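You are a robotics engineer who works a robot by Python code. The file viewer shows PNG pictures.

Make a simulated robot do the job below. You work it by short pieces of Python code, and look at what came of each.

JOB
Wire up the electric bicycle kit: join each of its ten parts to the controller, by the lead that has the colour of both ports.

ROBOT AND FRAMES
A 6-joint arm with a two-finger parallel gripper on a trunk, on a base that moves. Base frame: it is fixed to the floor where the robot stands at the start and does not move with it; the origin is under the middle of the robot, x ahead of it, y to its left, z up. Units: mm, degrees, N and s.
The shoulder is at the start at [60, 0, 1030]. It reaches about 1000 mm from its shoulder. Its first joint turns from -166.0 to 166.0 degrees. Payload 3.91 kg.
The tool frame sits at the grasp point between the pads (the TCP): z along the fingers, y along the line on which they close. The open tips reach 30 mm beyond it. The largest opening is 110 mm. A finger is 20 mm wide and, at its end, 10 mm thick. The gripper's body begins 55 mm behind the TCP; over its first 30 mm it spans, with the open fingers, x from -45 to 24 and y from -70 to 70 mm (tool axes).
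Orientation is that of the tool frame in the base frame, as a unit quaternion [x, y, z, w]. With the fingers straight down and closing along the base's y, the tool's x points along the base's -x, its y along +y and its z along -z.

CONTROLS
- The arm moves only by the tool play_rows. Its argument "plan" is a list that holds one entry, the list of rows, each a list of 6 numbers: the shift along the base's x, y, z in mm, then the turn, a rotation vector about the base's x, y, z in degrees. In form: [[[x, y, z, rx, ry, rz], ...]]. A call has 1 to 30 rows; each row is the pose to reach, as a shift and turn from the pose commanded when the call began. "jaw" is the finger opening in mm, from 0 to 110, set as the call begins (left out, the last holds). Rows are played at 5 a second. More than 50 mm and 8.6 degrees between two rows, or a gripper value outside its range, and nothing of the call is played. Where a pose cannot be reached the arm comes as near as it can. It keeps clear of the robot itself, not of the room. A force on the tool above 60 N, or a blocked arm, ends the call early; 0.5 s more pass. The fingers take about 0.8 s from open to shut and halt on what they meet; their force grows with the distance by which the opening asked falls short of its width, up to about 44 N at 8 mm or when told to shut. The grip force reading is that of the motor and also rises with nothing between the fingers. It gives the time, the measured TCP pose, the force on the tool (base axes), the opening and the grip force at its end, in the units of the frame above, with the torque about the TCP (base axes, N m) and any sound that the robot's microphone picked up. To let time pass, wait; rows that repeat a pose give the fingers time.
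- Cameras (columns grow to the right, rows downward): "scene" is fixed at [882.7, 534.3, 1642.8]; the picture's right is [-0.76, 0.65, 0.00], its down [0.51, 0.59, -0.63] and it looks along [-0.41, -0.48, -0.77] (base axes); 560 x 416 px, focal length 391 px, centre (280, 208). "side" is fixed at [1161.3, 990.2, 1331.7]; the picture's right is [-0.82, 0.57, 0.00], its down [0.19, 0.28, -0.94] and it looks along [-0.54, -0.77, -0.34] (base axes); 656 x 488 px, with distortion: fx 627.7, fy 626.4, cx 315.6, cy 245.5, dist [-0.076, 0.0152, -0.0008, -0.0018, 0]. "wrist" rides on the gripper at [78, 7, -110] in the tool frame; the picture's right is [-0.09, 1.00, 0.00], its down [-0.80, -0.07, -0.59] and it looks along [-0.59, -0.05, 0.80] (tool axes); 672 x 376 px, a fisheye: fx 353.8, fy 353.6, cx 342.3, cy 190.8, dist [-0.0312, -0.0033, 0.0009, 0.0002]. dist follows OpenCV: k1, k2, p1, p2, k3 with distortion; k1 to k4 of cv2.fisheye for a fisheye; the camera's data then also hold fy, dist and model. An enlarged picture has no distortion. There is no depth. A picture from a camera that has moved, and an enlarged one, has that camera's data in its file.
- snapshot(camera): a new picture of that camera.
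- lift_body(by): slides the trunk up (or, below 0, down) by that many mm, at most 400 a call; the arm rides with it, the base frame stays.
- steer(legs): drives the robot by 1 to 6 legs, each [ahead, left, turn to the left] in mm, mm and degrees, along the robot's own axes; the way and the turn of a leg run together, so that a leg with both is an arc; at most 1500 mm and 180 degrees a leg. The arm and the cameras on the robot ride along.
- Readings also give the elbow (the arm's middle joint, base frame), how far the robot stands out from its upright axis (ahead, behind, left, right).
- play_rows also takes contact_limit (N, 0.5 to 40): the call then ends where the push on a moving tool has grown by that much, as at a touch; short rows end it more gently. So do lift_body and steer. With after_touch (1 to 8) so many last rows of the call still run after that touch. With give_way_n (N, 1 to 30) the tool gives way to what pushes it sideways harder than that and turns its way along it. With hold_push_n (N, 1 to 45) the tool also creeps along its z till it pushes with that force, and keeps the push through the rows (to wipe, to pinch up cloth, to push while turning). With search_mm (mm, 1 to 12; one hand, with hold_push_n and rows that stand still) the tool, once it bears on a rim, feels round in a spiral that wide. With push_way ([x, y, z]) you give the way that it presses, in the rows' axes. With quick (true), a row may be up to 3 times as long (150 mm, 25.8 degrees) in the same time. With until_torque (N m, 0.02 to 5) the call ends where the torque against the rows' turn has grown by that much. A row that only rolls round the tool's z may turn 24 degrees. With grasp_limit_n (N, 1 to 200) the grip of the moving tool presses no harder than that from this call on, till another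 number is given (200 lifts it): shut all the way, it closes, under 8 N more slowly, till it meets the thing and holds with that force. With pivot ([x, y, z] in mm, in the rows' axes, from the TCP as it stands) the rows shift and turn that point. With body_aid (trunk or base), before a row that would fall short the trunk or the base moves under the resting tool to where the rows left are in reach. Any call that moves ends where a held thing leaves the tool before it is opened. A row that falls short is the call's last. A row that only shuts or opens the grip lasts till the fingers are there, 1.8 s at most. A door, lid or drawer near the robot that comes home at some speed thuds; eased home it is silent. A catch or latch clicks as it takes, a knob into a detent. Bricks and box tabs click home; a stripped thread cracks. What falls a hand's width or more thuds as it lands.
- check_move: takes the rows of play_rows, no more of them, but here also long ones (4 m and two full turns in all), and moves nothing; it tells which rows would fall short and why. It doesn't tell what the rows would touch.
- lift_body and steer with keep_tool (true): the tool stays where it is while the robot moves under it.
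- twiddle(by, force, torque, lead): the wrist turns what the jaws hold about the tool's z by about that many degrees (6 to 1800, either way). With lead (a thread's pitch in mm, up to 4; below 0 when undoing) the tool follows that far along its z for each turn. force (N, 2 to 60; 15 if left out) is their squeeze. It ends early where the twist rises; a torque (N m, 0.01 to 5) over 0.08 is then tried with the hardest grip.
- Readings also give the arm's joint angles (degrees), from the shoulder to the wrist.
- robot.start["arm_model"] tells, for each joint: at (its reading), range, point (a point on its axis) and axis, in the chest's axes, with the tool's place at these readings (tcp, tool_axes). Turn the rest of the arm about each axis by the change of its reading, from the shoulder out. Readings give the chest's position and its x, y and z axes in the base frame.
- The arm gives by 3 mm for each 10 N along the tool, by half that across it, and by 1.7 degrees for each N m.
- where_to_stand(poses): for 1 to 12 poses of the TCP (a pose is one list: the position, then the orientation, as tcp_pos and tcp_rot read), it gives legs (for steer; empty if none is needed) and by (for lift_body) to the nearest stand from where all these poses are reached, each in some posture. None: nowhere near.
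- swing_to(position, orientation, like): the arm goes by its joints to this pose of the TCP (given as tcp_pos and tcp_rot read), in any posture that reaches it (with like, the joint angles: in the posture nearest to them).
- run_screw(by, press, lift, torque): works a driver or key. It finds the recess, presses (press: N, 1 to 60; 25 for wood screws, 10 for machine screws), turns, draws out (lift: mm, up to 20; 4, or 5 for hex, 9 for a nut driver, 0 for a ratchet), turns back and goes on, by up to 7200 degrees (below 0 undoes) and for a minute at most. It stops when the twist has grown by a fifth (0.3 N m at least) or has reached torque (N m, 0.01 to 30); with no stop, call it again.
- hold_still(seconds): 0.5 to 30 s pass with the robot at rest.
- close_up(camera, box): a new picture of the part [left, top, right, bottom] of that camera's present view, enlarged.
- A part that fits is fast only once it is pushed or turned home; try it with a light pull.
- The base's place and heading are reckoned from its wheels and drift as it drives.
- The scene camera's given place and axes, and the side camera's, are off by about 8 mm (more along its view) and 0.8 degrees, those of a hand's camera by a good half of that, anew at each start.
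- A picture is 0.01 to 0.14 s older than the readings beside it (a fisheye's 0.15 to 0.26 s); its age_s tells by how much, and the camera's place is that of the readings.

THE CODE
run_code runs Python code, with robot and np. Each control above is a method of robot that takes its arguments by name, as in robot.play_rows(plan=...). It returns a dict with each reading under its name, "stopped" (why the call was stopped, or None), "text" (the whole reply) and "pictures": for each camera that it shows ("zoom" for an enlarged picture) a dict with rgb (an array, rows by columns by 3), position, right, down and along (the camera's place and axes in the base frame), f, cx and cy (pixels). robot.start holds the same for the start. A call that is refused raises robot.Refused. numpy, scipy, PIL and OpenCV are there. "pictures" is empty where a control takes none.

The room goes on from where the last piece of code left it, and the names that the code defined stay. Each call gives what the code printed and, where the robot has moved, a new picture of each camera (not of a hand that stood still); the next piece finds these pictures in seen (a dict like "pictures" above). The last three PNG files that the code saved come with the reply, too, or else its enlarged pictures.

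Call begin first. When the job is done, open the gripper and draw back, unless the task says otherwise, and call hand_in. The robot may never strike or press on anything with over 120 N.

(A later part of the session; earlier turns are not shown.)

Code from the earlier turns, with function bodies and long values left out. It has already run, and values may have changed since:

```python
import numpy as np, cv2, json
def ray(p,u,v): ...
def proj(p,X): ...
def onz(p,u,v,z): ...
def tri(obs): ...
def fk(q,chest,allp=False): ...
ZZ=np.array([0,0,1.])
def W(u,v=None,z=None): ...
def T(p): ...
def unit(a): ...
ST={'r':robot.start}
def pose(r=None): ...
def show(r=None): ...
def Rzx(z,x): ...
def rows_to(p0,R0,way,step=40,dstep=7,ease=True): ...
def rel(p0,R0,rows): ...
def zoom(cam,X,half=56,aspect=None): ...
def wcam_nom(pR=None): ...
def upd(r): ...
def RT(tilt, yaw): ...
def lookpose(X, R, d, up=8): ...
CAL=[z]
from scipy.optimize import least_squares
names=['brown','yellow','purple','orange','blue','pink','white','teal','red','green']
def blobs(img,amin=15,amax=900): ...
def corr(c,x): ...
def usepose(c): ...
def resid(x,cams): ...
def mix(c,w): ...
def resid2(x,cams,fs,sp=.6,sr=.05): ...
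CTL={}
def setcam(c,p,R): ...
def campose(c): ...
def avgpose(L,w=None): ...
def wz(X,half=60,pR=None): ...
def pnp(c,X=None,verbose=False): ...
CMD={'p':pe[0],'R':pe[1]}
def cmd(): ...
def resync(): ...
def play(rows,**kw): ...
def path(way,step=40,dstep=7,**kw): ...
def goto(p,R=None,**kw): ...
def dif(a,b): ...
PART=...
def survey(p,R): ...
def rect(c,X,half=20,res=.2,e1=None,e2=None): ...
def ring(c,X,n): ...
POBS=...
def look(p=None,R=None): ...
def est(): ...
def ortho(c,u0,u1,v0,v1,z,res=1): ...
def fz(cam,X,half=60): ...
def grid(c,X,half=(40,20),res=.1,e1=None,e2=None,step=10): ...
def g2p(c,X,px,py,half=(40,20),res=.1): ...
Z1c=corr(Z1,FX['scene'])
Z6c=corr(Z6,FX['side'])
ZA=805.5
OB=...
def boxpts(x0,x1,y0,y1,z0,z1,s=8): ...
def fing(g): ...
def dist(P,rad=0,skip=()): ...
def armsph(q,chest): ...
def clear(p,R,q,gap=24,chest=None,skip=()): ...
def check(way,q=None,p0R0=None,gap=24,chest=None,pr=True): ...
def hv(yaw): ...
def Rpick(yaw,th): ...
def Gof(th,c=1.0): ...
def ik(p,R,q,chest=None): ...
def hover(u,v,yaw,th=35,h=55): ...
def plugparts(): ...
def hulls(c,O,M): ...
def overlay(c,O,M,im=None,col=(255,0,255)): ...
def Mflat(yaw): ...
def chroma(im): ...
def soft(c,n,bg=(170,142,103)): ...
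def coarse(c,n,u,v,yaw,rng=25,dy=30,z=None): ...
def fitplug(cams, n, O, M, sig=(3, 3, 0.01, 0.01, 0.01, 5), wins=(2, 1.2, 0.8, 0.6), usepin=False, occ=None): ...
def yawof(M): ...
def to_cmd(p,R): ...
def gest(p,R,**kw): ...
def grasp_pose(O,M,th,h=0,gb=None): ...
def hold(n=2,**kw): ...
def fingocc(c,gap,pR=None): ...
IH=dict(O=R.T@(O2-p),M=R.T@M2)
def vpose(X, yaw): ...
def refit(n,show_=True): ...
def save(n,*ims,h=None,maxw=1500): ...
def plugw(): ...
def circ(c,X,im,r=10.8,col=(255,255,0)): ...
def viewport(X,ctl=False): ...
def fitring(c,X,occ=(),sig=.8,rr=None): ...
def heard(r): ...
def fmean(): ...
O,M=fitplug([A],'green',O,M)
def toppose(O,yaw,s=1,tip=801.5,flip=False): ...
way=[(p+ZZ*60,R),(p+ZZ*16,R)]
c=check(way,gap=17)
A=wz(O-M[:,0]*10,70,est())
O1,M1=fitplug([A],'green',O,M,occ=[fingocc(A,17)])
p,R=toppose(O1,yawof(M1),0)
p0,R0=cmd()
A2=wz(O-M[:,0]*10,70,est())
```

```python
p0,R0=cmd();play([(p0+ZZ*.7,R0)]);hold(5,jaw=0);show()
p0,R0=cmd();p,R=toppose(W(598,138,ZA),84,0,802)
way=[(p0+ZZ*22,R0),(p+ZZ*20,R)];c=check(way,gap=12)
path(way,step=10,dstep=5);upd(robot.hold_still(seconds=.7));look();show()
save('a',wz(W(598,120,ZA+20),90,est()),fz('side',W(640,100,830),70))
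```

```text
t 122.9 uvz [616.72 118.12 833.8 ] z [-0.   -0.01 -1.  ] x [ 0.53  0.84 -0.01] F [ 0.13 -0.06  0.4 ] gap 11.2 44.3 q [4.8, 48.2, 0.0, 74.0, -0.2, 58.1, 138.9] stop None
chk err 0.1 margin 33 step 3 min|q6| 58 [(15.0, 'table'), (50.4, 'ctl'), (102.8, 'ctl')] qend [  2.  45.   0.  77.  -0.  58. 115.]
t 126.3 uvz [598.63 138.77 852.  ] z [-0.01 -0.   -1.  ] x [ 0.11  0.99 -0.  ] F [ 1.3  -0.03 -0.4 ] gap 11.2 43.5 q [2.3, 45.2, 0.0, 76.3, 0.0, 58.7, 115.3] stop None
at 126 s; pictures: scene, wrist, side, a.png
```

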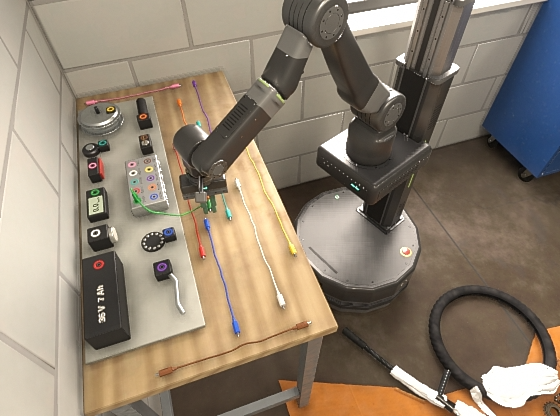

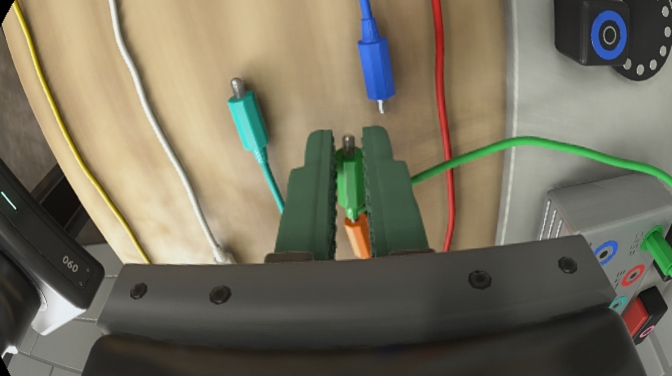

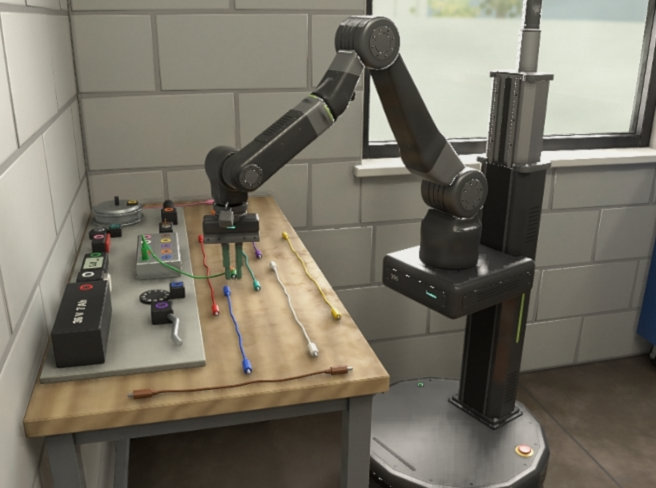

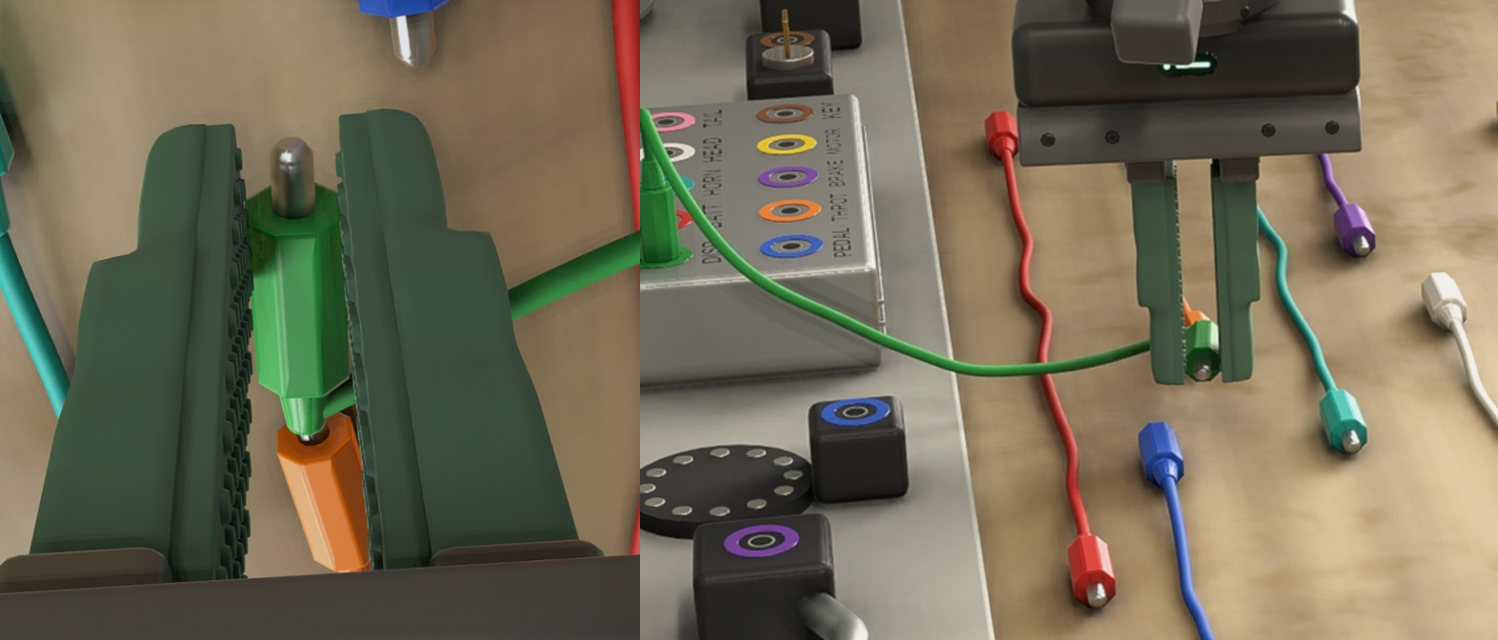

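```python
p,R=toppose(W(592,140,ZA),100,0,802)
goto(p+ZZ*12,R,dstep=5);look()
gest(p+ZZ*4,R);p0,R0=cmd();r=play([(p0-ZZ*k,R0) for k in(1,2,3,4,5)],contact_limit=2.5);show()
hold(4,jaw=22);p0,R0=cmd();goto(p0+ZZ*40,step=15)
way=[hover(595,122,100,35,55)];c=check(way)
path(way,step=25);upd(robot.hold_still(seconds=.5));look()
A=wz(W(595,128,ZA),70,est());O,M=coarse(A,'green',594,130,100);O,M=fitplug([A],'green',O,M,occ=[fingocc(A,22)]);print(T(O),yawof(M))
save('a',overlay(A,O,M),overlay(B:=fz('side',O,55),O,M))
```

```text
STOPPED stopped in row 5: the force on the tool changed by as much as was asked; the commanded pose now lies on the row's line, as far along as the tool got
t 129.6 uvz [591.55 140.42 833.9 ] z [ 0.01 -0.   -1.  ] x [-0.18  0.98 -0.  ] F [-0.72 -0.07  0.4 ] gap 11.1 44.4 q [1.8, 46.0, 0.0, 78.5, -0.2, 55.3, 99.2] stop stopped in row 5: the force on the tool changed by as much as was asked; the commanded pose now lies on the row's line, as far along as the tool got
chk err 0.0 margin 30 step 4 min|q6| 60 [(44.2, 'table'), (46.8, 'ctl'), (87.2, 'ctl')] qend [25. 51.  0. 67. 53. 85. 59.]
fit [-1.63 -0.41  0.    0.    0.   -1.08] n 116 mean -0.15 med|r| 0.35
[592.78 139.3  805.5 ] 98.91616876187393
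at 135 s; pictures: scene, wrist, side, a.png
```

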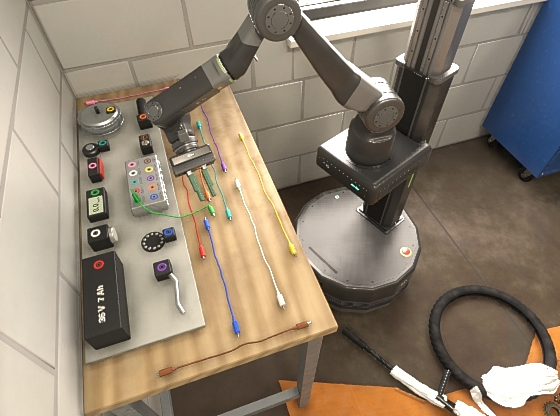

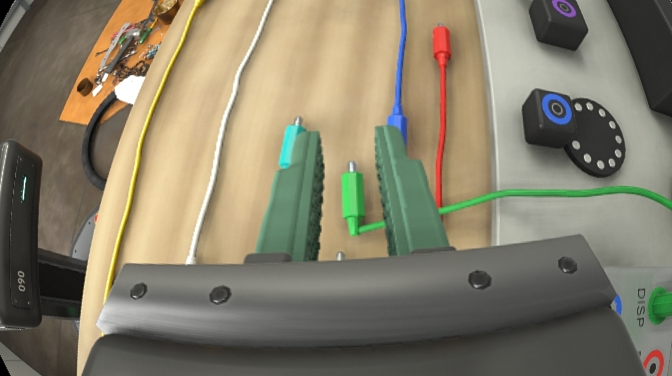

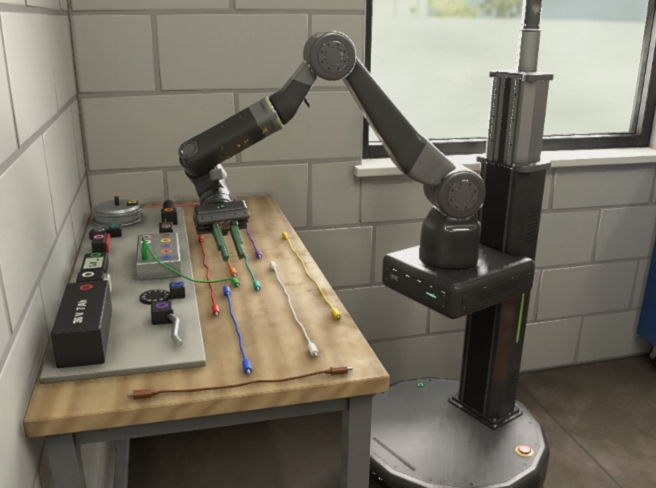

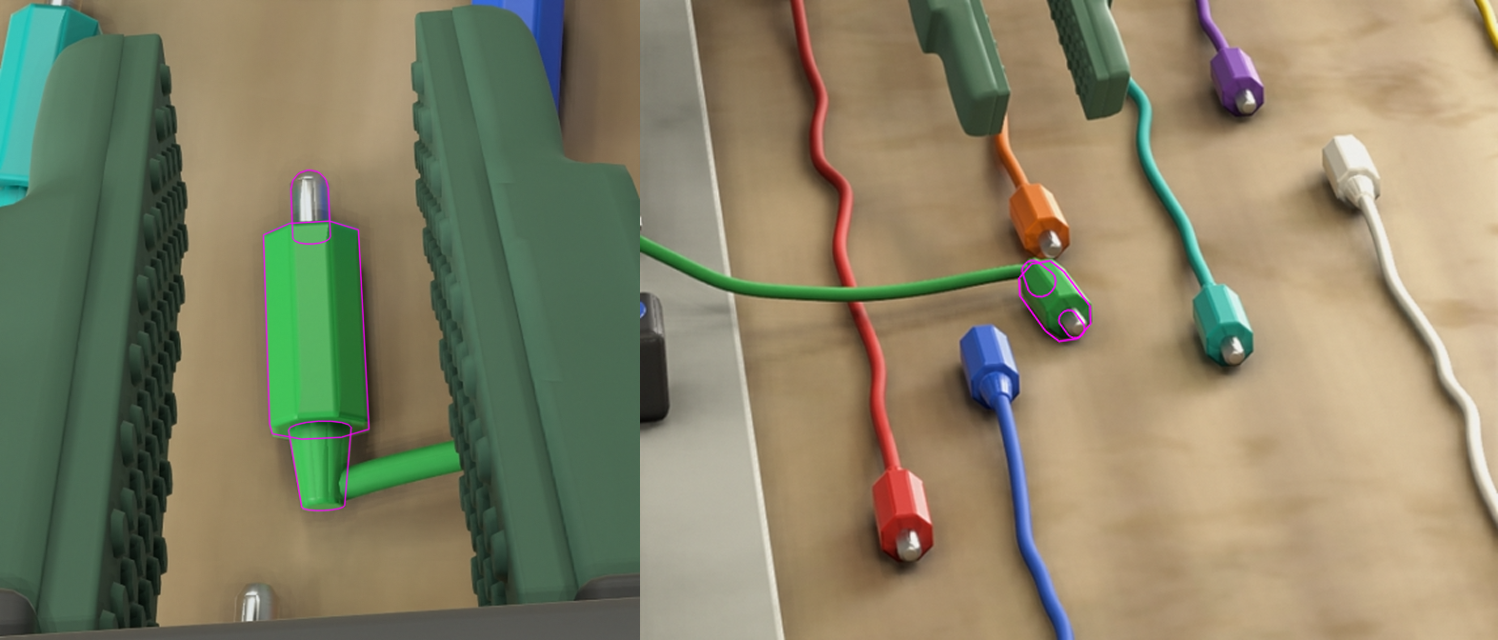

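```python
def grasp(n,O,M,th=35,gap=22,gb=None,lift=35):
    p,R=grasp_pose(O,M,th,9,gb);c=check([to_cmd(p,R),to_cmd(p-ZZ*9,R)],gap=gap)
    if not c['ok']: print('not ok');return
    r=gest(p,R,step=15,jaw=gap);upd(robot.hold_still(seconds=.5));look()
    A=wz(O-M[:,0]*12,70,est());O,M=fitplug([A],n,O,M,occ=[fingocc(A,gap)])
    gest(*grasp_pose(O,M,th,4,gb),step=20)
    p0,R0=cmd();r=play([(p0-ZZ*k,R0) for k in np.arange(1,7.5)],contact_limit=3)
    look();p,R=est();zc=(p+R@[-10,0,30])[2];print('corner z %.1f'%zc,'F',T(r['force']))
    if zc>801.8: print('too high; stop');save('a',wz(O-M[:,0]*12,70,est()),fz('scene',O,47));return
    p0,R0=cmd();play([(p0+ZZ*(.5+max(0,r['force'][2]-1)*.25),R0)]);look()
    A=wz(O-M[:,0]*12,70,est());O,M=fitplug([A],n,O,M,sig=(3,3,.5,.01,.01,5),occ=[fingocc(A,gap)]);p,R=est()
    IH.update(O=R.T@(O-p),M=R.T@M);print('in hand before',IH['O'],IH['M'][:,0]);IH['O'][1]=.1
    a=unit(IH['M'][:,0]*[1,0,1]);y=np.array([0,1.,0])*np.sign(IH['M'][1,1]);IH['M']=np.stack([a,y,np.cross(a,y)],1)
    r=hold(5,jaw=0);print('gap',r['finger_gap'],r['grip_force'])
    if not 10<r['finger_gap']<11.8: print('odd gap');look();save('a',wz(O-M[:,0]*12,70,est()),fz('scene',O,47));return
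    p0,R0=cmd();goto(p0+ZZ*lift,step=12);upd(robot.hold_still(seconds=0.5));look();show()
    im=refit(n);save('a',im,fz('scene',plugw()[0],100));return True
grasp('green',O,M)
```

```text
chk err 0.1 margin 30 step 2 min|q6| 80 [(0.7, 'table'), (21.0, 'ctl'), (53.8, 'table')] qend [26. 56.  0. 68. 54. 80. 54.]
fit [-0.71  1.39 -0.    0.   -0.   -0.05] n 119 mean 0.27 med|r| 0.39
STOPPED stopped in row 7: the force on the tool changed by as much as was asked; the commanded pose now lies on the row's line, as far along as the tool got
corner z 799.6 F [ 0.57  1.29 -0.4 ]
fit [ 1.   -1.44 -0.57  0.   -0.    0.07] n 117 mean 0.17 med|r| 0.39
in hand before [ 3.99  0.38 40.83] [0.58 0.   0.82]
gap 11.3 43.3
t 143.4 uvz [598.01 104.42 860.7 ] z [-0.12  0.81 -0.57] x [-0.08  0.57  0.82] F [ 0.13 -0.06 -0.5 ] gap 11.3 43.8 q [25.7, 52.7, 0.0, 67.8, 53.5, 82.3, 57.8] stop None
fit [ 0.62  0.32 -0.63 -0.    0.02  0.92] n 36 mean 0.44 med|r| 0.41
IH [ 3.83 -0.22 41.71] [ 0.58 -0.02  0.82]
at 143 s; pictures: scene, wrist, side, a.png
```

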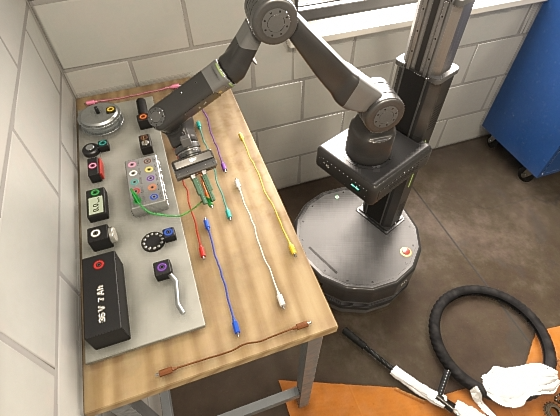

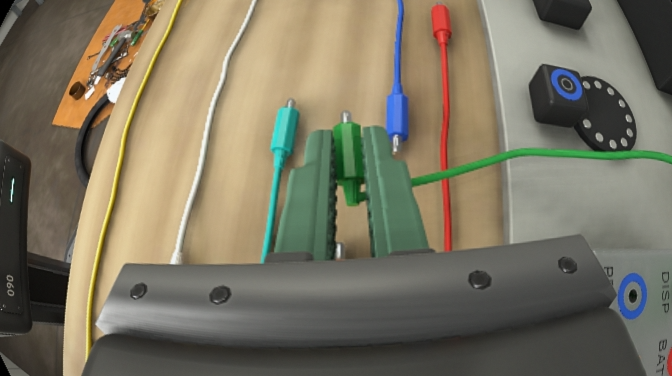

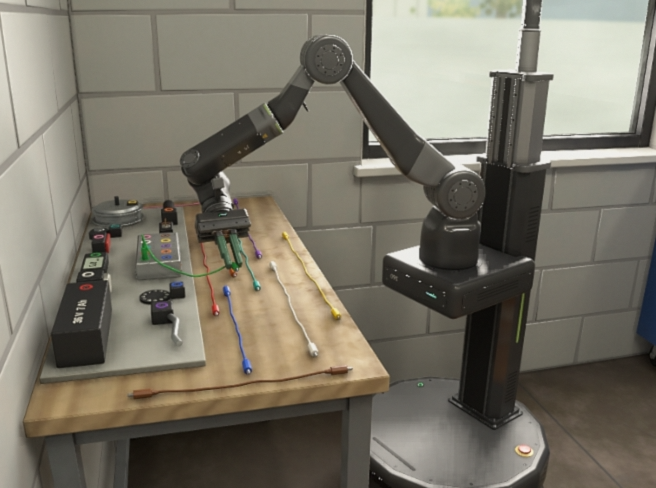

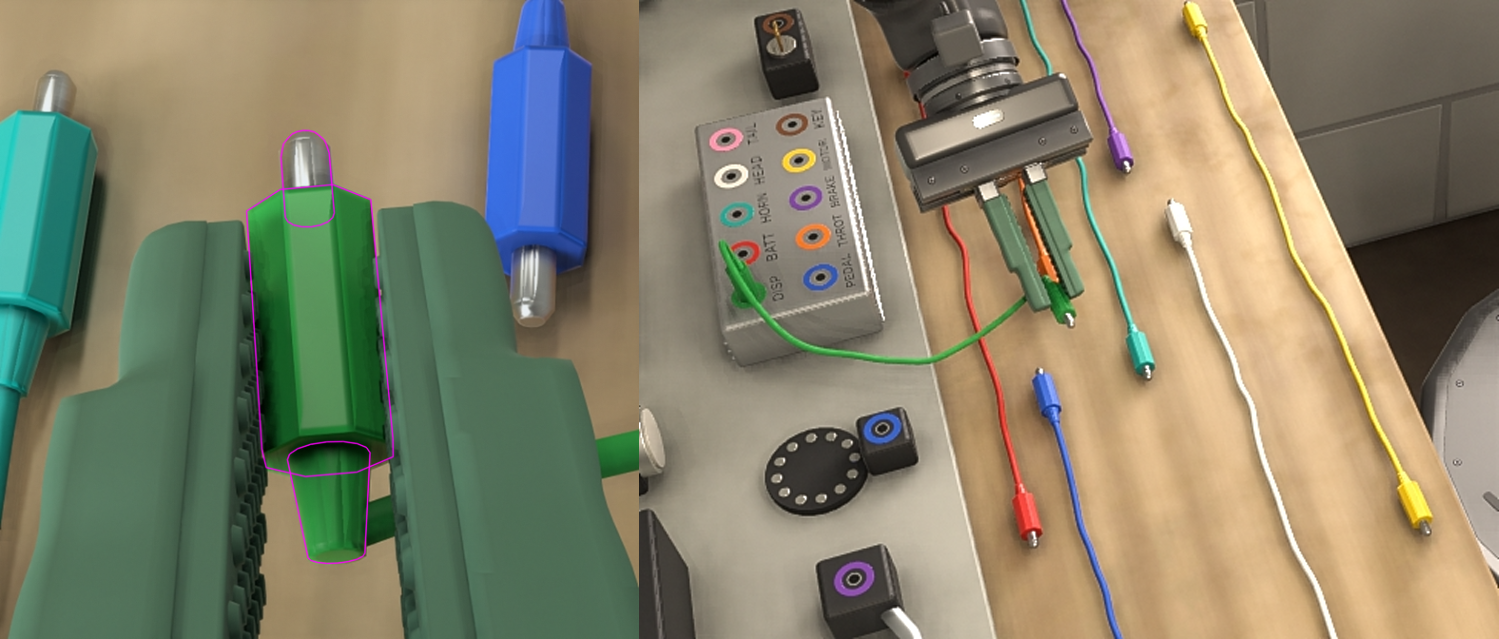

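```python
def align(X,n,h=13,tol=.35,its=3):
    for it in range(its):
        upd(robot.hold_still(seconds=.5));look();O,M=plugw();A=wz(O,70,est())
        dx=fitring(A,X,hulls(A,O,M)+fingocc(A,12));err=O-(X+dx);print('err',T(err),'axis',T(M[:,0]))
        if np.hypot(*err[:2])<tol or it==its-1: break
        p0,R0=cmd();play([(p0-err*[1,1,0]-ZZ*(err[2]-h),R0)]*2)
    B=fz('side',X+ZZ*20,55);C=fz('scene',X+ZZ*20,75);crop=lambda im:im[:,im.shape[1]//5:-im.shape[1]//5]
    save('a',circ(A,X+dx,overlay(A,O,M)),crop(circ(B,X,overlay(B,O-dx,M))),C)
    ST['h']=err[2];return err
X=PART['green']
way=[vpose(W(640,100,900),-80),vpose(W(720,40,990),-35),vpose(W(810,0,990),10),vpose(X+ZZ*60,20),vpose(X+ZZ*15,20)]
c=check(way,gap=12)
if c['ok']:
    path(way[:-1],step=20,dstep=6);show();path(way[-1:],step=10);show();align(X,'green')
```

```text
chk err 0.0 margin 33 step 7 min|q6| 42 [(20.2, 'disp'), (35.7, 'ctl'), (80.3, 'ctl')] qend [ 23.  62.   0.  38.  18.  48. -30.]
t 151.8 uvz [865.35 -23.46 936.3 ] z [ 0.53  0.21 -0.82] x [-0.77 -0.27 -0.57] F [-0.07  0.19 -0.2 ] gap 11.3 44.2 q [23.3, 60.1, 0.0, 35.2, 16.9, 53.3, -28.3] stop None
t 153.2 uvz [863.61 -22.84 890.4 ] z [ 0.53  0.21 -0.82] x [-0.77 -0.27 -0.57] F [0.3  0.33 0.2 ] gap 11.3 43.8 q [23.4, 62.4, 0.0, 38.0, 18.1, 48.4, -30.3] stop None
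ring shift [-3.1  -0.93  1.79] n 80 mean -0.27 med 0.73
err [ 1.7   1.3  12.38] axis [-0.  0. -1.]
ring shift [-2.56 -1.65  1.88] n 80 mean -0.26 med 0.52
err [ 0.17  0.2  13.4 ] axis [-0.  0. -1.]
at 155 s; pictures: scene, wrist, side, a.png
```

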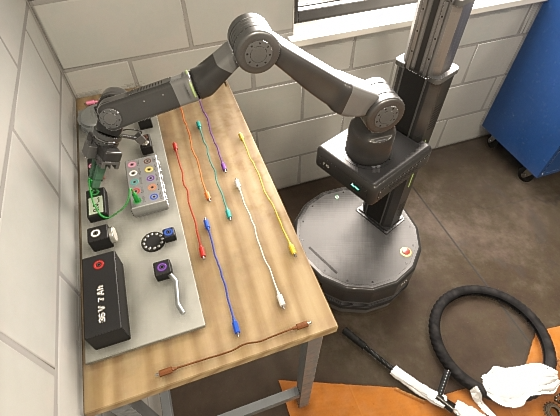

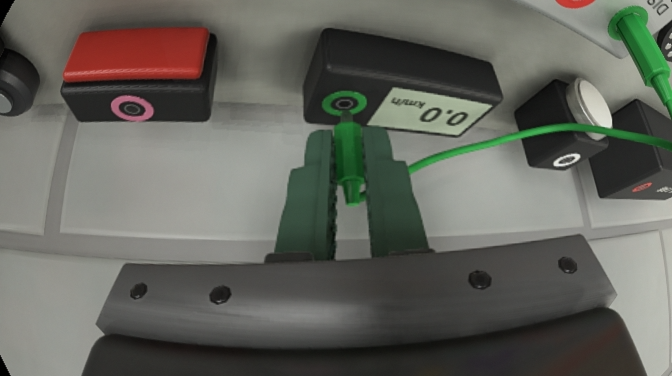

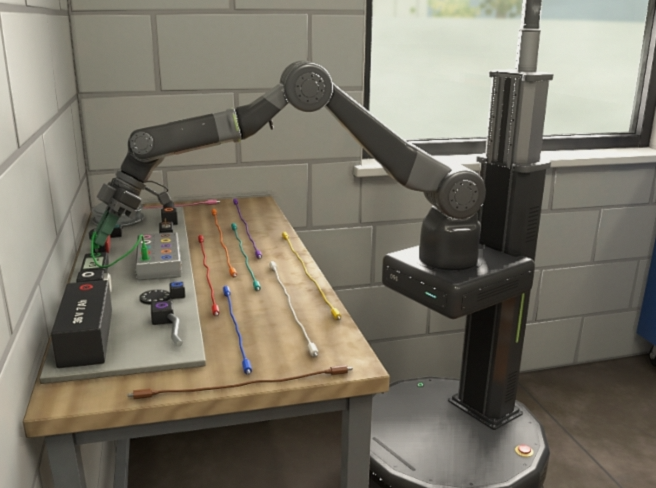

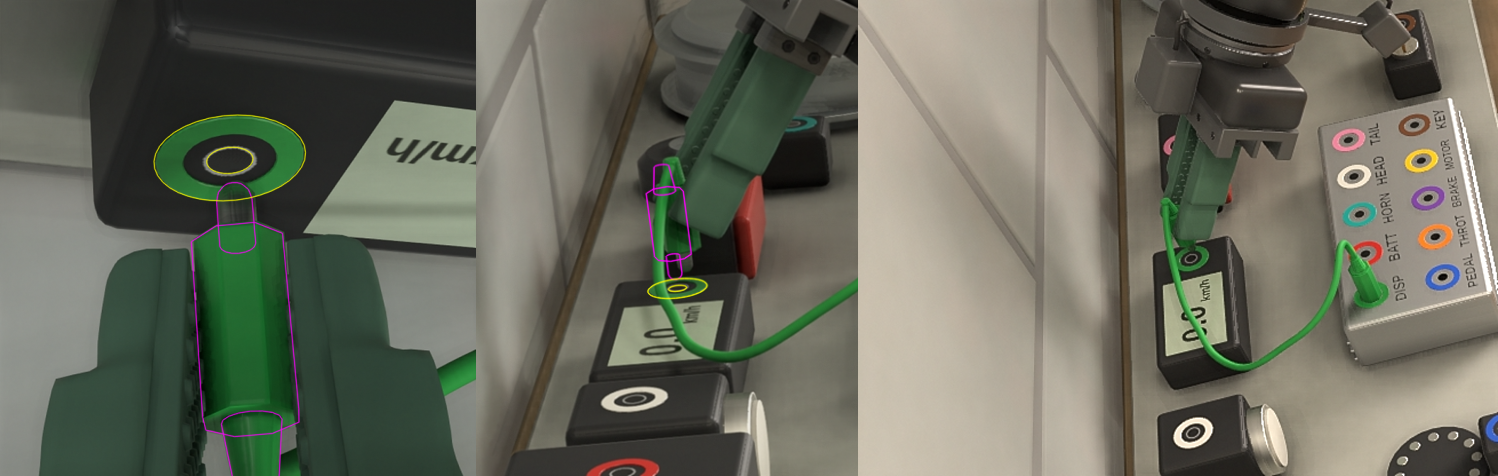

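```python
B=fz('side',X+ZZ*20,55);C=fz('scene',X+ZZ*20,47)
Xg=np.mean([onz(o[1],o[2],o[3],841.7) for o in POBS if o[0]=='green'],0);print(T(Xg),[T(onz(o[1],o[2],o[3],841.7)) for o in POBS if o[0]=='green'])
print(tri([(Z1c,136,391),(Z6c,153,243)]+[o[1:4] for o in POBS if o[0]=='green']))
PART['green']=Xg;X=Xg
O,M=plugw();A=wz(O,70,est());dx=fitring(A,X,hulls(A,O,M)+fingocc(A,12),sig=3)
align(X,'green')
```

```text
[881.66 -16.07 841.7 ] [array([882.28, -16.44, 841.7 ]), array([882.04, -15.55, 841.7 ]), array([880.66, -16.21, 841.7 ])]
(array([ 818.15, -334.75,  839.57]), array([0.14, 0.19, 0.1 , 0.1 , 0.12]))
ring shift [-0.28 -1.89 -0.31] n 80 mean -0.15 med 0.67
ring shift [-0.32 -1.94 -0.22] n 80 mean -0.19 med 0.60
err [ 0.33  0.3  13.22] axis [-0.  0. -1.]
ring shift [-0.33 -1.97 -0.31] n 80 mean -0.18 med 0.64
err [ 0.28  0.28 13.27] axis [-0.  0. -1.]
ring shift [-0.17 -2.05 -0.61] n 80 mean -0.17 med 0.62
err [ 0.03 -0.19 12.57] axis [-0.01  0.   -1.  ]
at 157 s; pictures: scene, wrist, side, a.png
```

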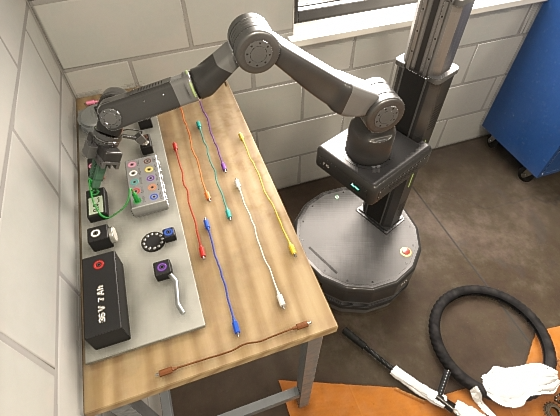

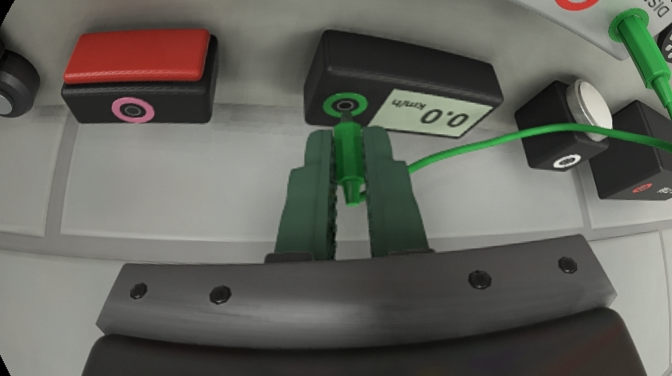

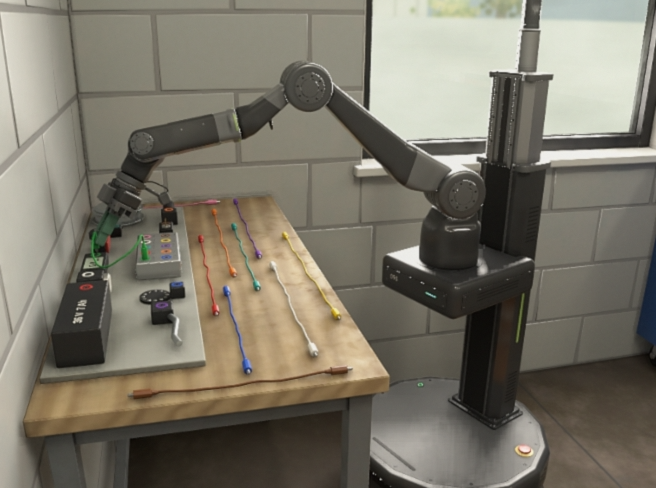

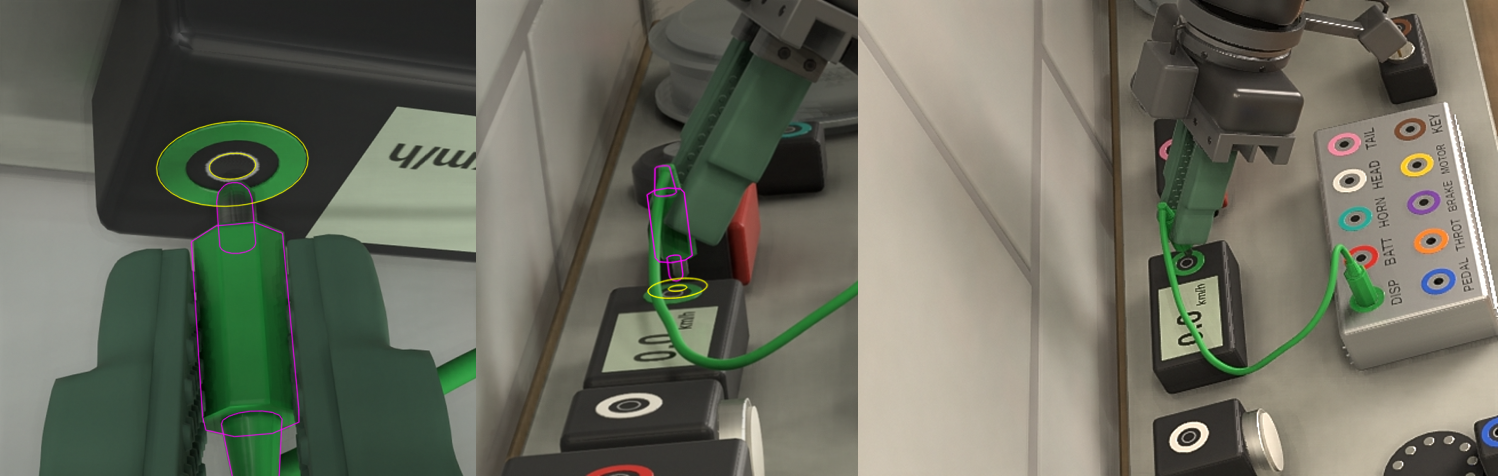

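```python
PART['green']=W(884.04,-16.27,839.6);X=PART['green']
def ringedges(c,X,rr,win,occ,f):
    k=np.radians(np.arange(0,360,4));C=np.c_[np.cos(k),np.sin(k),0*k];sc=c['f']/np.linalg.norm(X-c['position'])
    uv=proj(c,X+rr*C);tn=np.roll(uv,-1,0)-np.roll(uv,1,0);nn=np.c_[tn[:,1],-tn[:,0]];nn/=np.linalg.norm(nn,axis=1)[:,None]
    nn*=np.sign(((uv-uv.mean(0))*nn).sum(1))[:,None];E=[]
    for i,(q,n_) in enumerate(zip(uv,nn)):
        if any(cv2.pointPolygonTest(h.astype(np.float32),(float(q[0]),float(q[1])),True)>-1.*sc for h in occ): continue
        ts=np.arange(-win*sc-1,win*sc+1,.25);xy=(q+ts[:,None]*n_).astype(np.float32)
        if xy.min()<1 or xy[:,0].max()>f.shape[1]-2 or xy[:,1].max()>f.shape[0]-2: continue
        pr=cv2.remap(f,xy[None,:,0].copy(),xy[None,:,1].copy(),cv2.INTER_LINEAR)[0]
        g=np.linalg.norm(pr[8:]-pr[:-8],axis=1);j=g.argmax()
        if g[j]>10:E.append((*(rr*C[i]),*(q+ts[j+4]*n_),*n_))
    return np.array(E)
RO,RI=10.75,6.5
def fitring(c,X,occ=(),sig=.8,freer=False,wins=(1.3,.8,.5)):
    f=cv2.GaussianBlur(c['rgb'],(0,0),.8).astype(np.float32);x=np.zeros(6)
    for win in wins:
        Eo=ringedges(c,X+x[:3],RO+x[4],win,occ,f);Ei=ringedges(c,X+x[:3],RI+x[5],win,occ,f)
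        def res(x):
            r=[]
            for E,sg,rr in((Eo,1,RO+x[4]),(Ei,-1,RI+x[5])):
                if len(E)<2: continue
                P=E[:,:3]/np.linalg.norm(E[:,:3],axis=1)[:,None]*rr
                r.append(((proj(c,X+x[:3]+P)-E[:,3:5])*E[:,5:7]).sum(1)+sg*x[3])
            return np.r_[np.concatenate(r)/2.5,x[:3]/sig,x[3]/2,x[4:]/(1 if freer else 1e-3)]
        s=least_squares(res,x,loss='soft_l1');x=s.x
    r=s.fun[:-6]*2.5;print('ring shift',T(x[:3]),'bias',x[3:],'n',len(r),'med %.2f'%np.median(np.abs(r)));return x[:3]
c=setcam(dict(CAL[1]),*avgpose([CAL[1]['pose'],campose(CAL[1])]));c['est']=avgpose([CAL[1]['pose'],campose(CAL[1])]);setcam(c,*pnp(c,verbose=True))
for n in names: fitring(c,CTL[n],sig=.02,freer=True)
O,M=plugw();A=wz(O,70,est());dx=fitring(A,X,hulls(A,O,M)+fingocc(A,12),sig=3)
B=fz('side',X+ZZ*10,55);big=lambda im,c:cv2.resize(im[int(c[1])-110:int(c[1])+50,int(c[0])-80:int(c[0])+80],(640,640),interpolation=cv2.INTER_CUBIC)
uv=proj(B,X);save('a',big(B['rgb'],uv),big(circ(B,X,overlay(B,O,M)),uv))
```

```text
pnp 10 [ 0.01 -0.52  0.3 ] [ 0.05  0.03 -0.01] rms 0.040284071161595394
ring shift [0.   0.01 0.  ] bias [ 0.01 -0.01  0.26] n 180 med 0.21
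ring shift [-0. -0. -0.] bias [-0.18  0.03  0.26] n 180 med 0.19
ring shift [0. 0. 0.] bias [-0.26  0.06  0.17] n 180 med 0.15
ring shift [ 0. -0.  0.] bias [-0.2   0.05  0.19] n 180 med 0.15
ring shift [ 0. -0.  0.] bias [-0.18  0.05  0.19] n 180 med 0.08
ring shift [-0. -0. -0.] bias [ 0.21 -0.12  0.37] n 180 med 0.24
ring shift [-0. -0. -0.] bias [-0.02 -0.    0.24] n 180 med 0.19
ring shift [-0.  0. -0.] bias [-0.34  0.06  0.15] n 180 med 0.15
ring shift [-0. -0. -0.] bias [-0.32  0.08  0.15] n 180 med 0.15
ring shift [-0. -0. -0.] bias [-0.46  0.17  0.08] n 180 med 0.20
ring shift [-1.88 -1.62  1.11] bias [-0.94 -0.    0.  ] n 155 med 0.40
at 157 s; pictures: a.png
```

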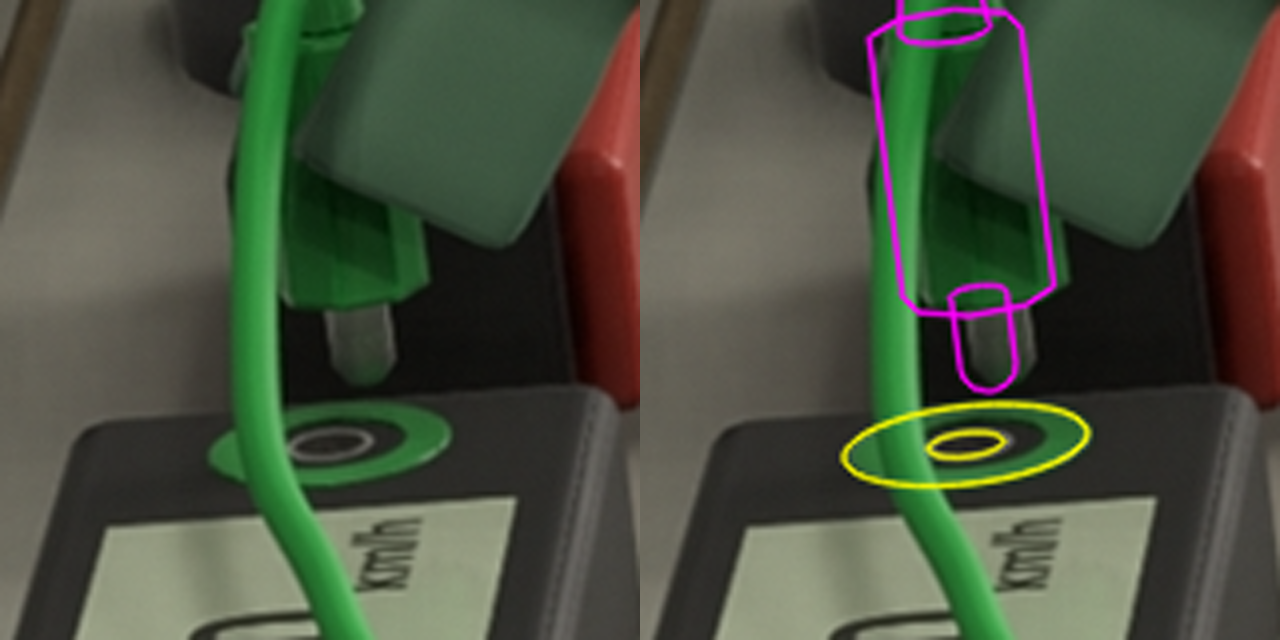

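```python
RO,RI=10.77,6.73
dx=fitring(A,X,hulls(A,O,M)+fingocc(A,12),sig=3);print('wrist err',T(O-X-dx))
for sg in (.5,3):
    O2,M2=fitplug([A],'green',O,M,sig=(2,1,sg,.01,sg*2,1),wins=(1.5,1,.6),occ=[fingocc(A,12.5)]);print(T(O2-O),T(M2[:,0]))
C=fz('scene',X+ZZ*10,47);uv=proj(C,X)
print(dif(pose(),est()),dif(A['cpose'],est()),dif(cmd(),est()))
save('a',circ(A,X+dx,overlay(A,O,M)),big(circ(C,X,overlay(C,O,M)),uv))
```

```text
ring shift [ 0.01 -0.96 -0.16] bias [ 0.04 -0.    0.  ] n 156 med 0.25
wrist err [-2.53 -1.08 14.23]
fit [ 0.31 -0.19 -0.52  0.    0.06 -0.23] n 29 mean 0.24 med|r| 0.65
[ 0.42  0.36 -0.31] [-0.01  0.01 -1.  ]
fit [ 0.27 -0.17 -0.58  0.    0.95 -0.22] n 29 mean 0.05 med|r| 0.62
[ 0.49  0.36 -0.27] [ 0.01  0.01 -1.  ]
[ 0.05  1.   -0.56 -0.08 -0.02  0.13] [-0.02 -0.41 -0.    0.08  0.08 -0.02] [ 0.02  0.34  0.81 -0.21 -0.3  -0.11]
at 157 s; pictures: a.png
```

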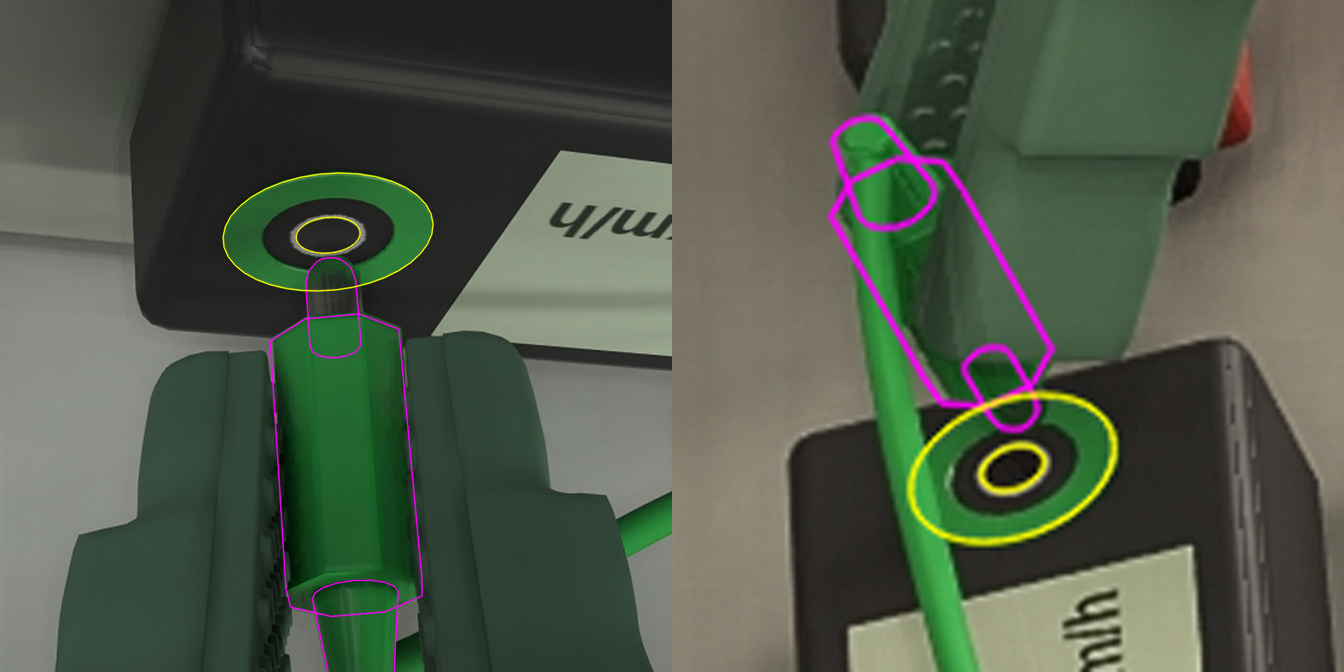

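```python
def setdepth(d=5.5):
    n=IH['M'][:,2];IH['O']=IH['O']+n*(d-n@(IH['O']-[-10,0,30]))
def refit(n):
    p,R=est();Oh,Mh=p+R@IH['O'],R@IH['M']
    A=wz(Oh-Mh[:,0]*12,70,est())
    O,M=fitplug([A],n,Oh,Mh,sig=(2,1,.01,.01,.01,.5),wins=(1.5,1,.6),occ=[fingocc(A,12.5)])
    IH.update(O=R.T@(O-p),M=R.T@M);print('IH',IH['O'],IH['M'][:,0],'depth %.2f'%(IH['M'][:,2]@(IH['O']-[-10,0,30])));return overlay(A,O,M)
def big(im,c,w=80,up=110,dn=50):
    return cv2.resize(cv2.getRectSubPix(im,(2*w,up+dn),(float(c[0]),float(c[1]-(up-dn)/2))),(8*w,4*(up+dn)),interpolation=cv2.INTER_CUBIC)
def align(X,n,h=12,tol=.4,its=3):
    for it in range(its):
        upd(robot.hold_still(seconds=.5));look();O,M=plugw();A=wz(O,70,est())
        dx=fitring(A,X,hulls(A,O,M)+fingocc(A,12));err=O-(X+dx);print('err',T(err),'axis',T(M[:,0]))
        if np.hypot(*err[:2])<tol or it==its-1: break
        p0,R0=cmd();play([(p0-err*[1,1,0]-ZZ*(err[2]-h),R0)]*2)
    B=fz('side',X+ZZ*20,55);C=fz('scene',X+ZZ*20,75)
    im=B['rgb'].copy();uv=proj(B,np.array([X-ZZ*5,X+ZZ*45]));im=big(im,proj(B,X));uv=(uv-proj(B,X)+[79.5,109.5])*4+1.5
    cv2.line(im,tuple(np.round(uv[0]).astype(int)),tuple(np.round(uv[1]).astype(int)),(255,0,255),1)
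    save('a',circ(A,X+dx,overlay(A,O,M)),im,C)
    ST['h']=err[2];return err
setdepth();refit('green');align(X,'green')
```

```text
fit [-0.42 -0.28 -0.    0.    0.   -0.48] n 36 mean 0.75 med|r| 0.85
IH [ 4.35  0.07 40.84] [ 0.58 -0.01  0.82] depth 5.50
ring shift [-0.04 -0.97 -0.15] bias [-0.02 -0.    0.  ] n 155 med 0.27
err [-3.45 -1.12 14.67] axis [-0.01  0.01 -1.  ]
ring shift [0.19 0.31 0.62] bias [ 0.01 -0.    0.  ] n 155 med 0.36
err [ 0.36  0.12 11.68] axis [-0.01  0.01 -1.  ]
at 159 s; pictures: scene, wrist, side, a.png
```

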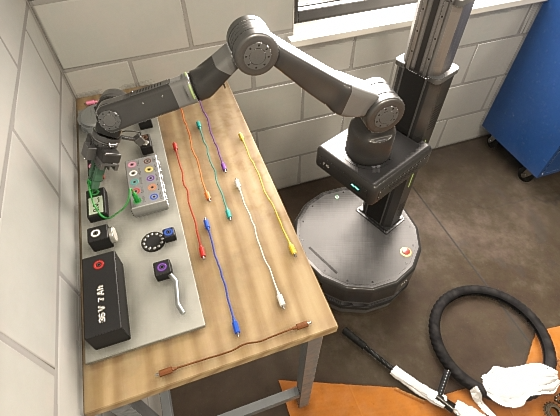

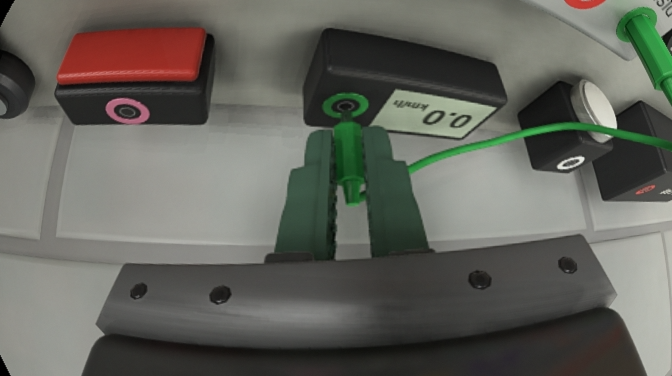

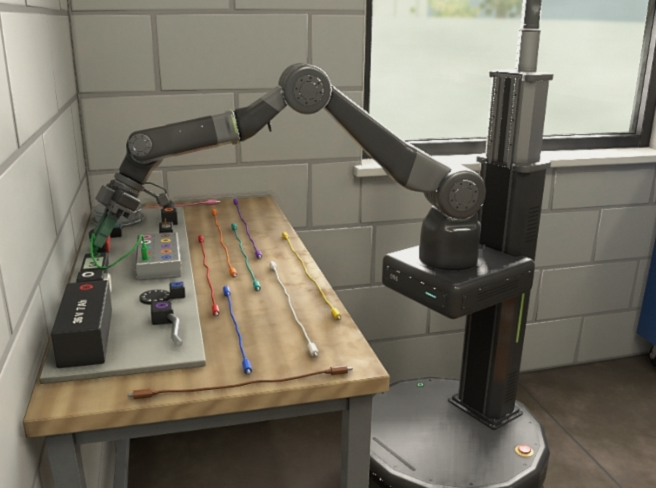

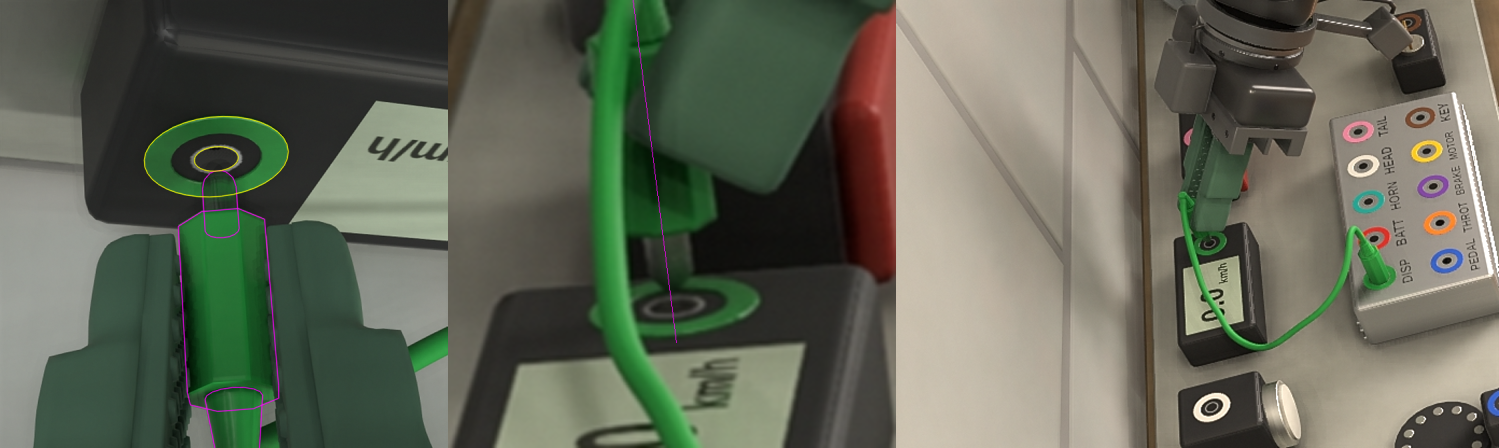

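```python
DONE={}
def quiet(rows,**kw):
    p0,R0=cmd();r=upd(robot.play_rows(plan=[rel(p0,R0,rows)],**kw));CMD['p'],CMD['R']=rows[-1][0].copy(),rows[-1][1].copy()
    if r['stopped']: print('STOPPED',r['stopped'][:60]);resync()
    return r
def insert(X,n,tag):
    h=ST['h'];snap=False
    while h>-9:
        d=2 if h>-2 else 1.2
        p0,R0=cmd();r=quiet([(p0-ZZ*d/2,R0),(p0-ZZ*d,R0)],contact_limit=10);h-=d;F=T(r['force']);hd=heard(r)
        print('%.1f'%h,F,hd,end=' | ')
        if any('snap' in x or 'click' in x for x in hd): snap=True;break
        if r['stopped'] or F[2]>19 or np.hypot(*F[:2])>7 or (h>3.5 and F[2]>8): break
    print()
    if not snap: print('NO SNAP');viewport(X);return False
    F=fmean();p0,R0=cmd();quiet([(p0+ZZ*max(0,F[2])*.36,R0)])
    for k in range(5):
        p0,R0=cmd();r=quiet([(p0+ZZ*.8,R0)]);F=fmean();print('pull',F,heard(r),end=' ')
        if F[2]<-2: break
    look();print('seat',T(plugw()[0]-X))
    p0,R0=cmd();quiet([(p0-ZZ*(-F[2]*.36+.3),R0)]);DONE[tag]=X
    t=T(X);OB['plug_'+tag]=(t[0]-6.5,t[0]+6.5,t[1]-6.5,t[1]+6.5,0,t[2]+36)
    return F[2]<-2
def release(X,gap=21,back=50,up=0):
    r=hold(4,jaw=gap);p0,R0=cmd();r=path([(p0-R0[:,2]*back+ZZ*up,R0)],step=8,contact_limit=4);print(heard(r));show();look()
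    A=wz(X+ZZ*20,90,est());save('a',A,fz('side',X+ZZ*20,70),fz('scene',X+ZZ*20,75))
if insert(X,'green','green_p'): release(X)
```

```text
9.7 [ 0.06  0.67 -0.1 ] [] | 7.7 [-0.05  0.95  0.8 ] [] | 5.7 [1.9  0.09 2.7 ] [] | 3.7 [ 2.26 -0.3   4.1 ] [] | 1.7 [0.21 0.29 6.  ] [] | -0.3 [ 1.04 -0.46  8.8 ] [] | -2.3 [-1.63  0.33 10.  ] [] | -3.5 [-0.06 -0.13 11.6 ] [] | -4.7 [-0.26  0.11  8.9 ] ['heard: snap'] | 
pull [ 2.49 -0.32  1.6 ] [] pull [ 0.54 -0.01  0.4 ] [] pull [0.01 0.54 1.3 ] [] pull [ 2.26 -0.3  -1.2 ] [] pull [ 3.01  0.53 -3.2 ] [] seat [ 0.13 -1.01  0.66]
[]
t 174.5 uvz [837.97 -34.72 916.9 ] z [ 0.53  0.21 -0.82] x [-0.77 -0.27 -0.57] F [-0.24 -0.2  -0.2 ] gap 20.9 0.1 q [24.4, 57.3, 0.0, 43.4, 18.9, 48.3, -31.8] stop None
at 175 s; pictures: scene, wrist, side, a.png
```

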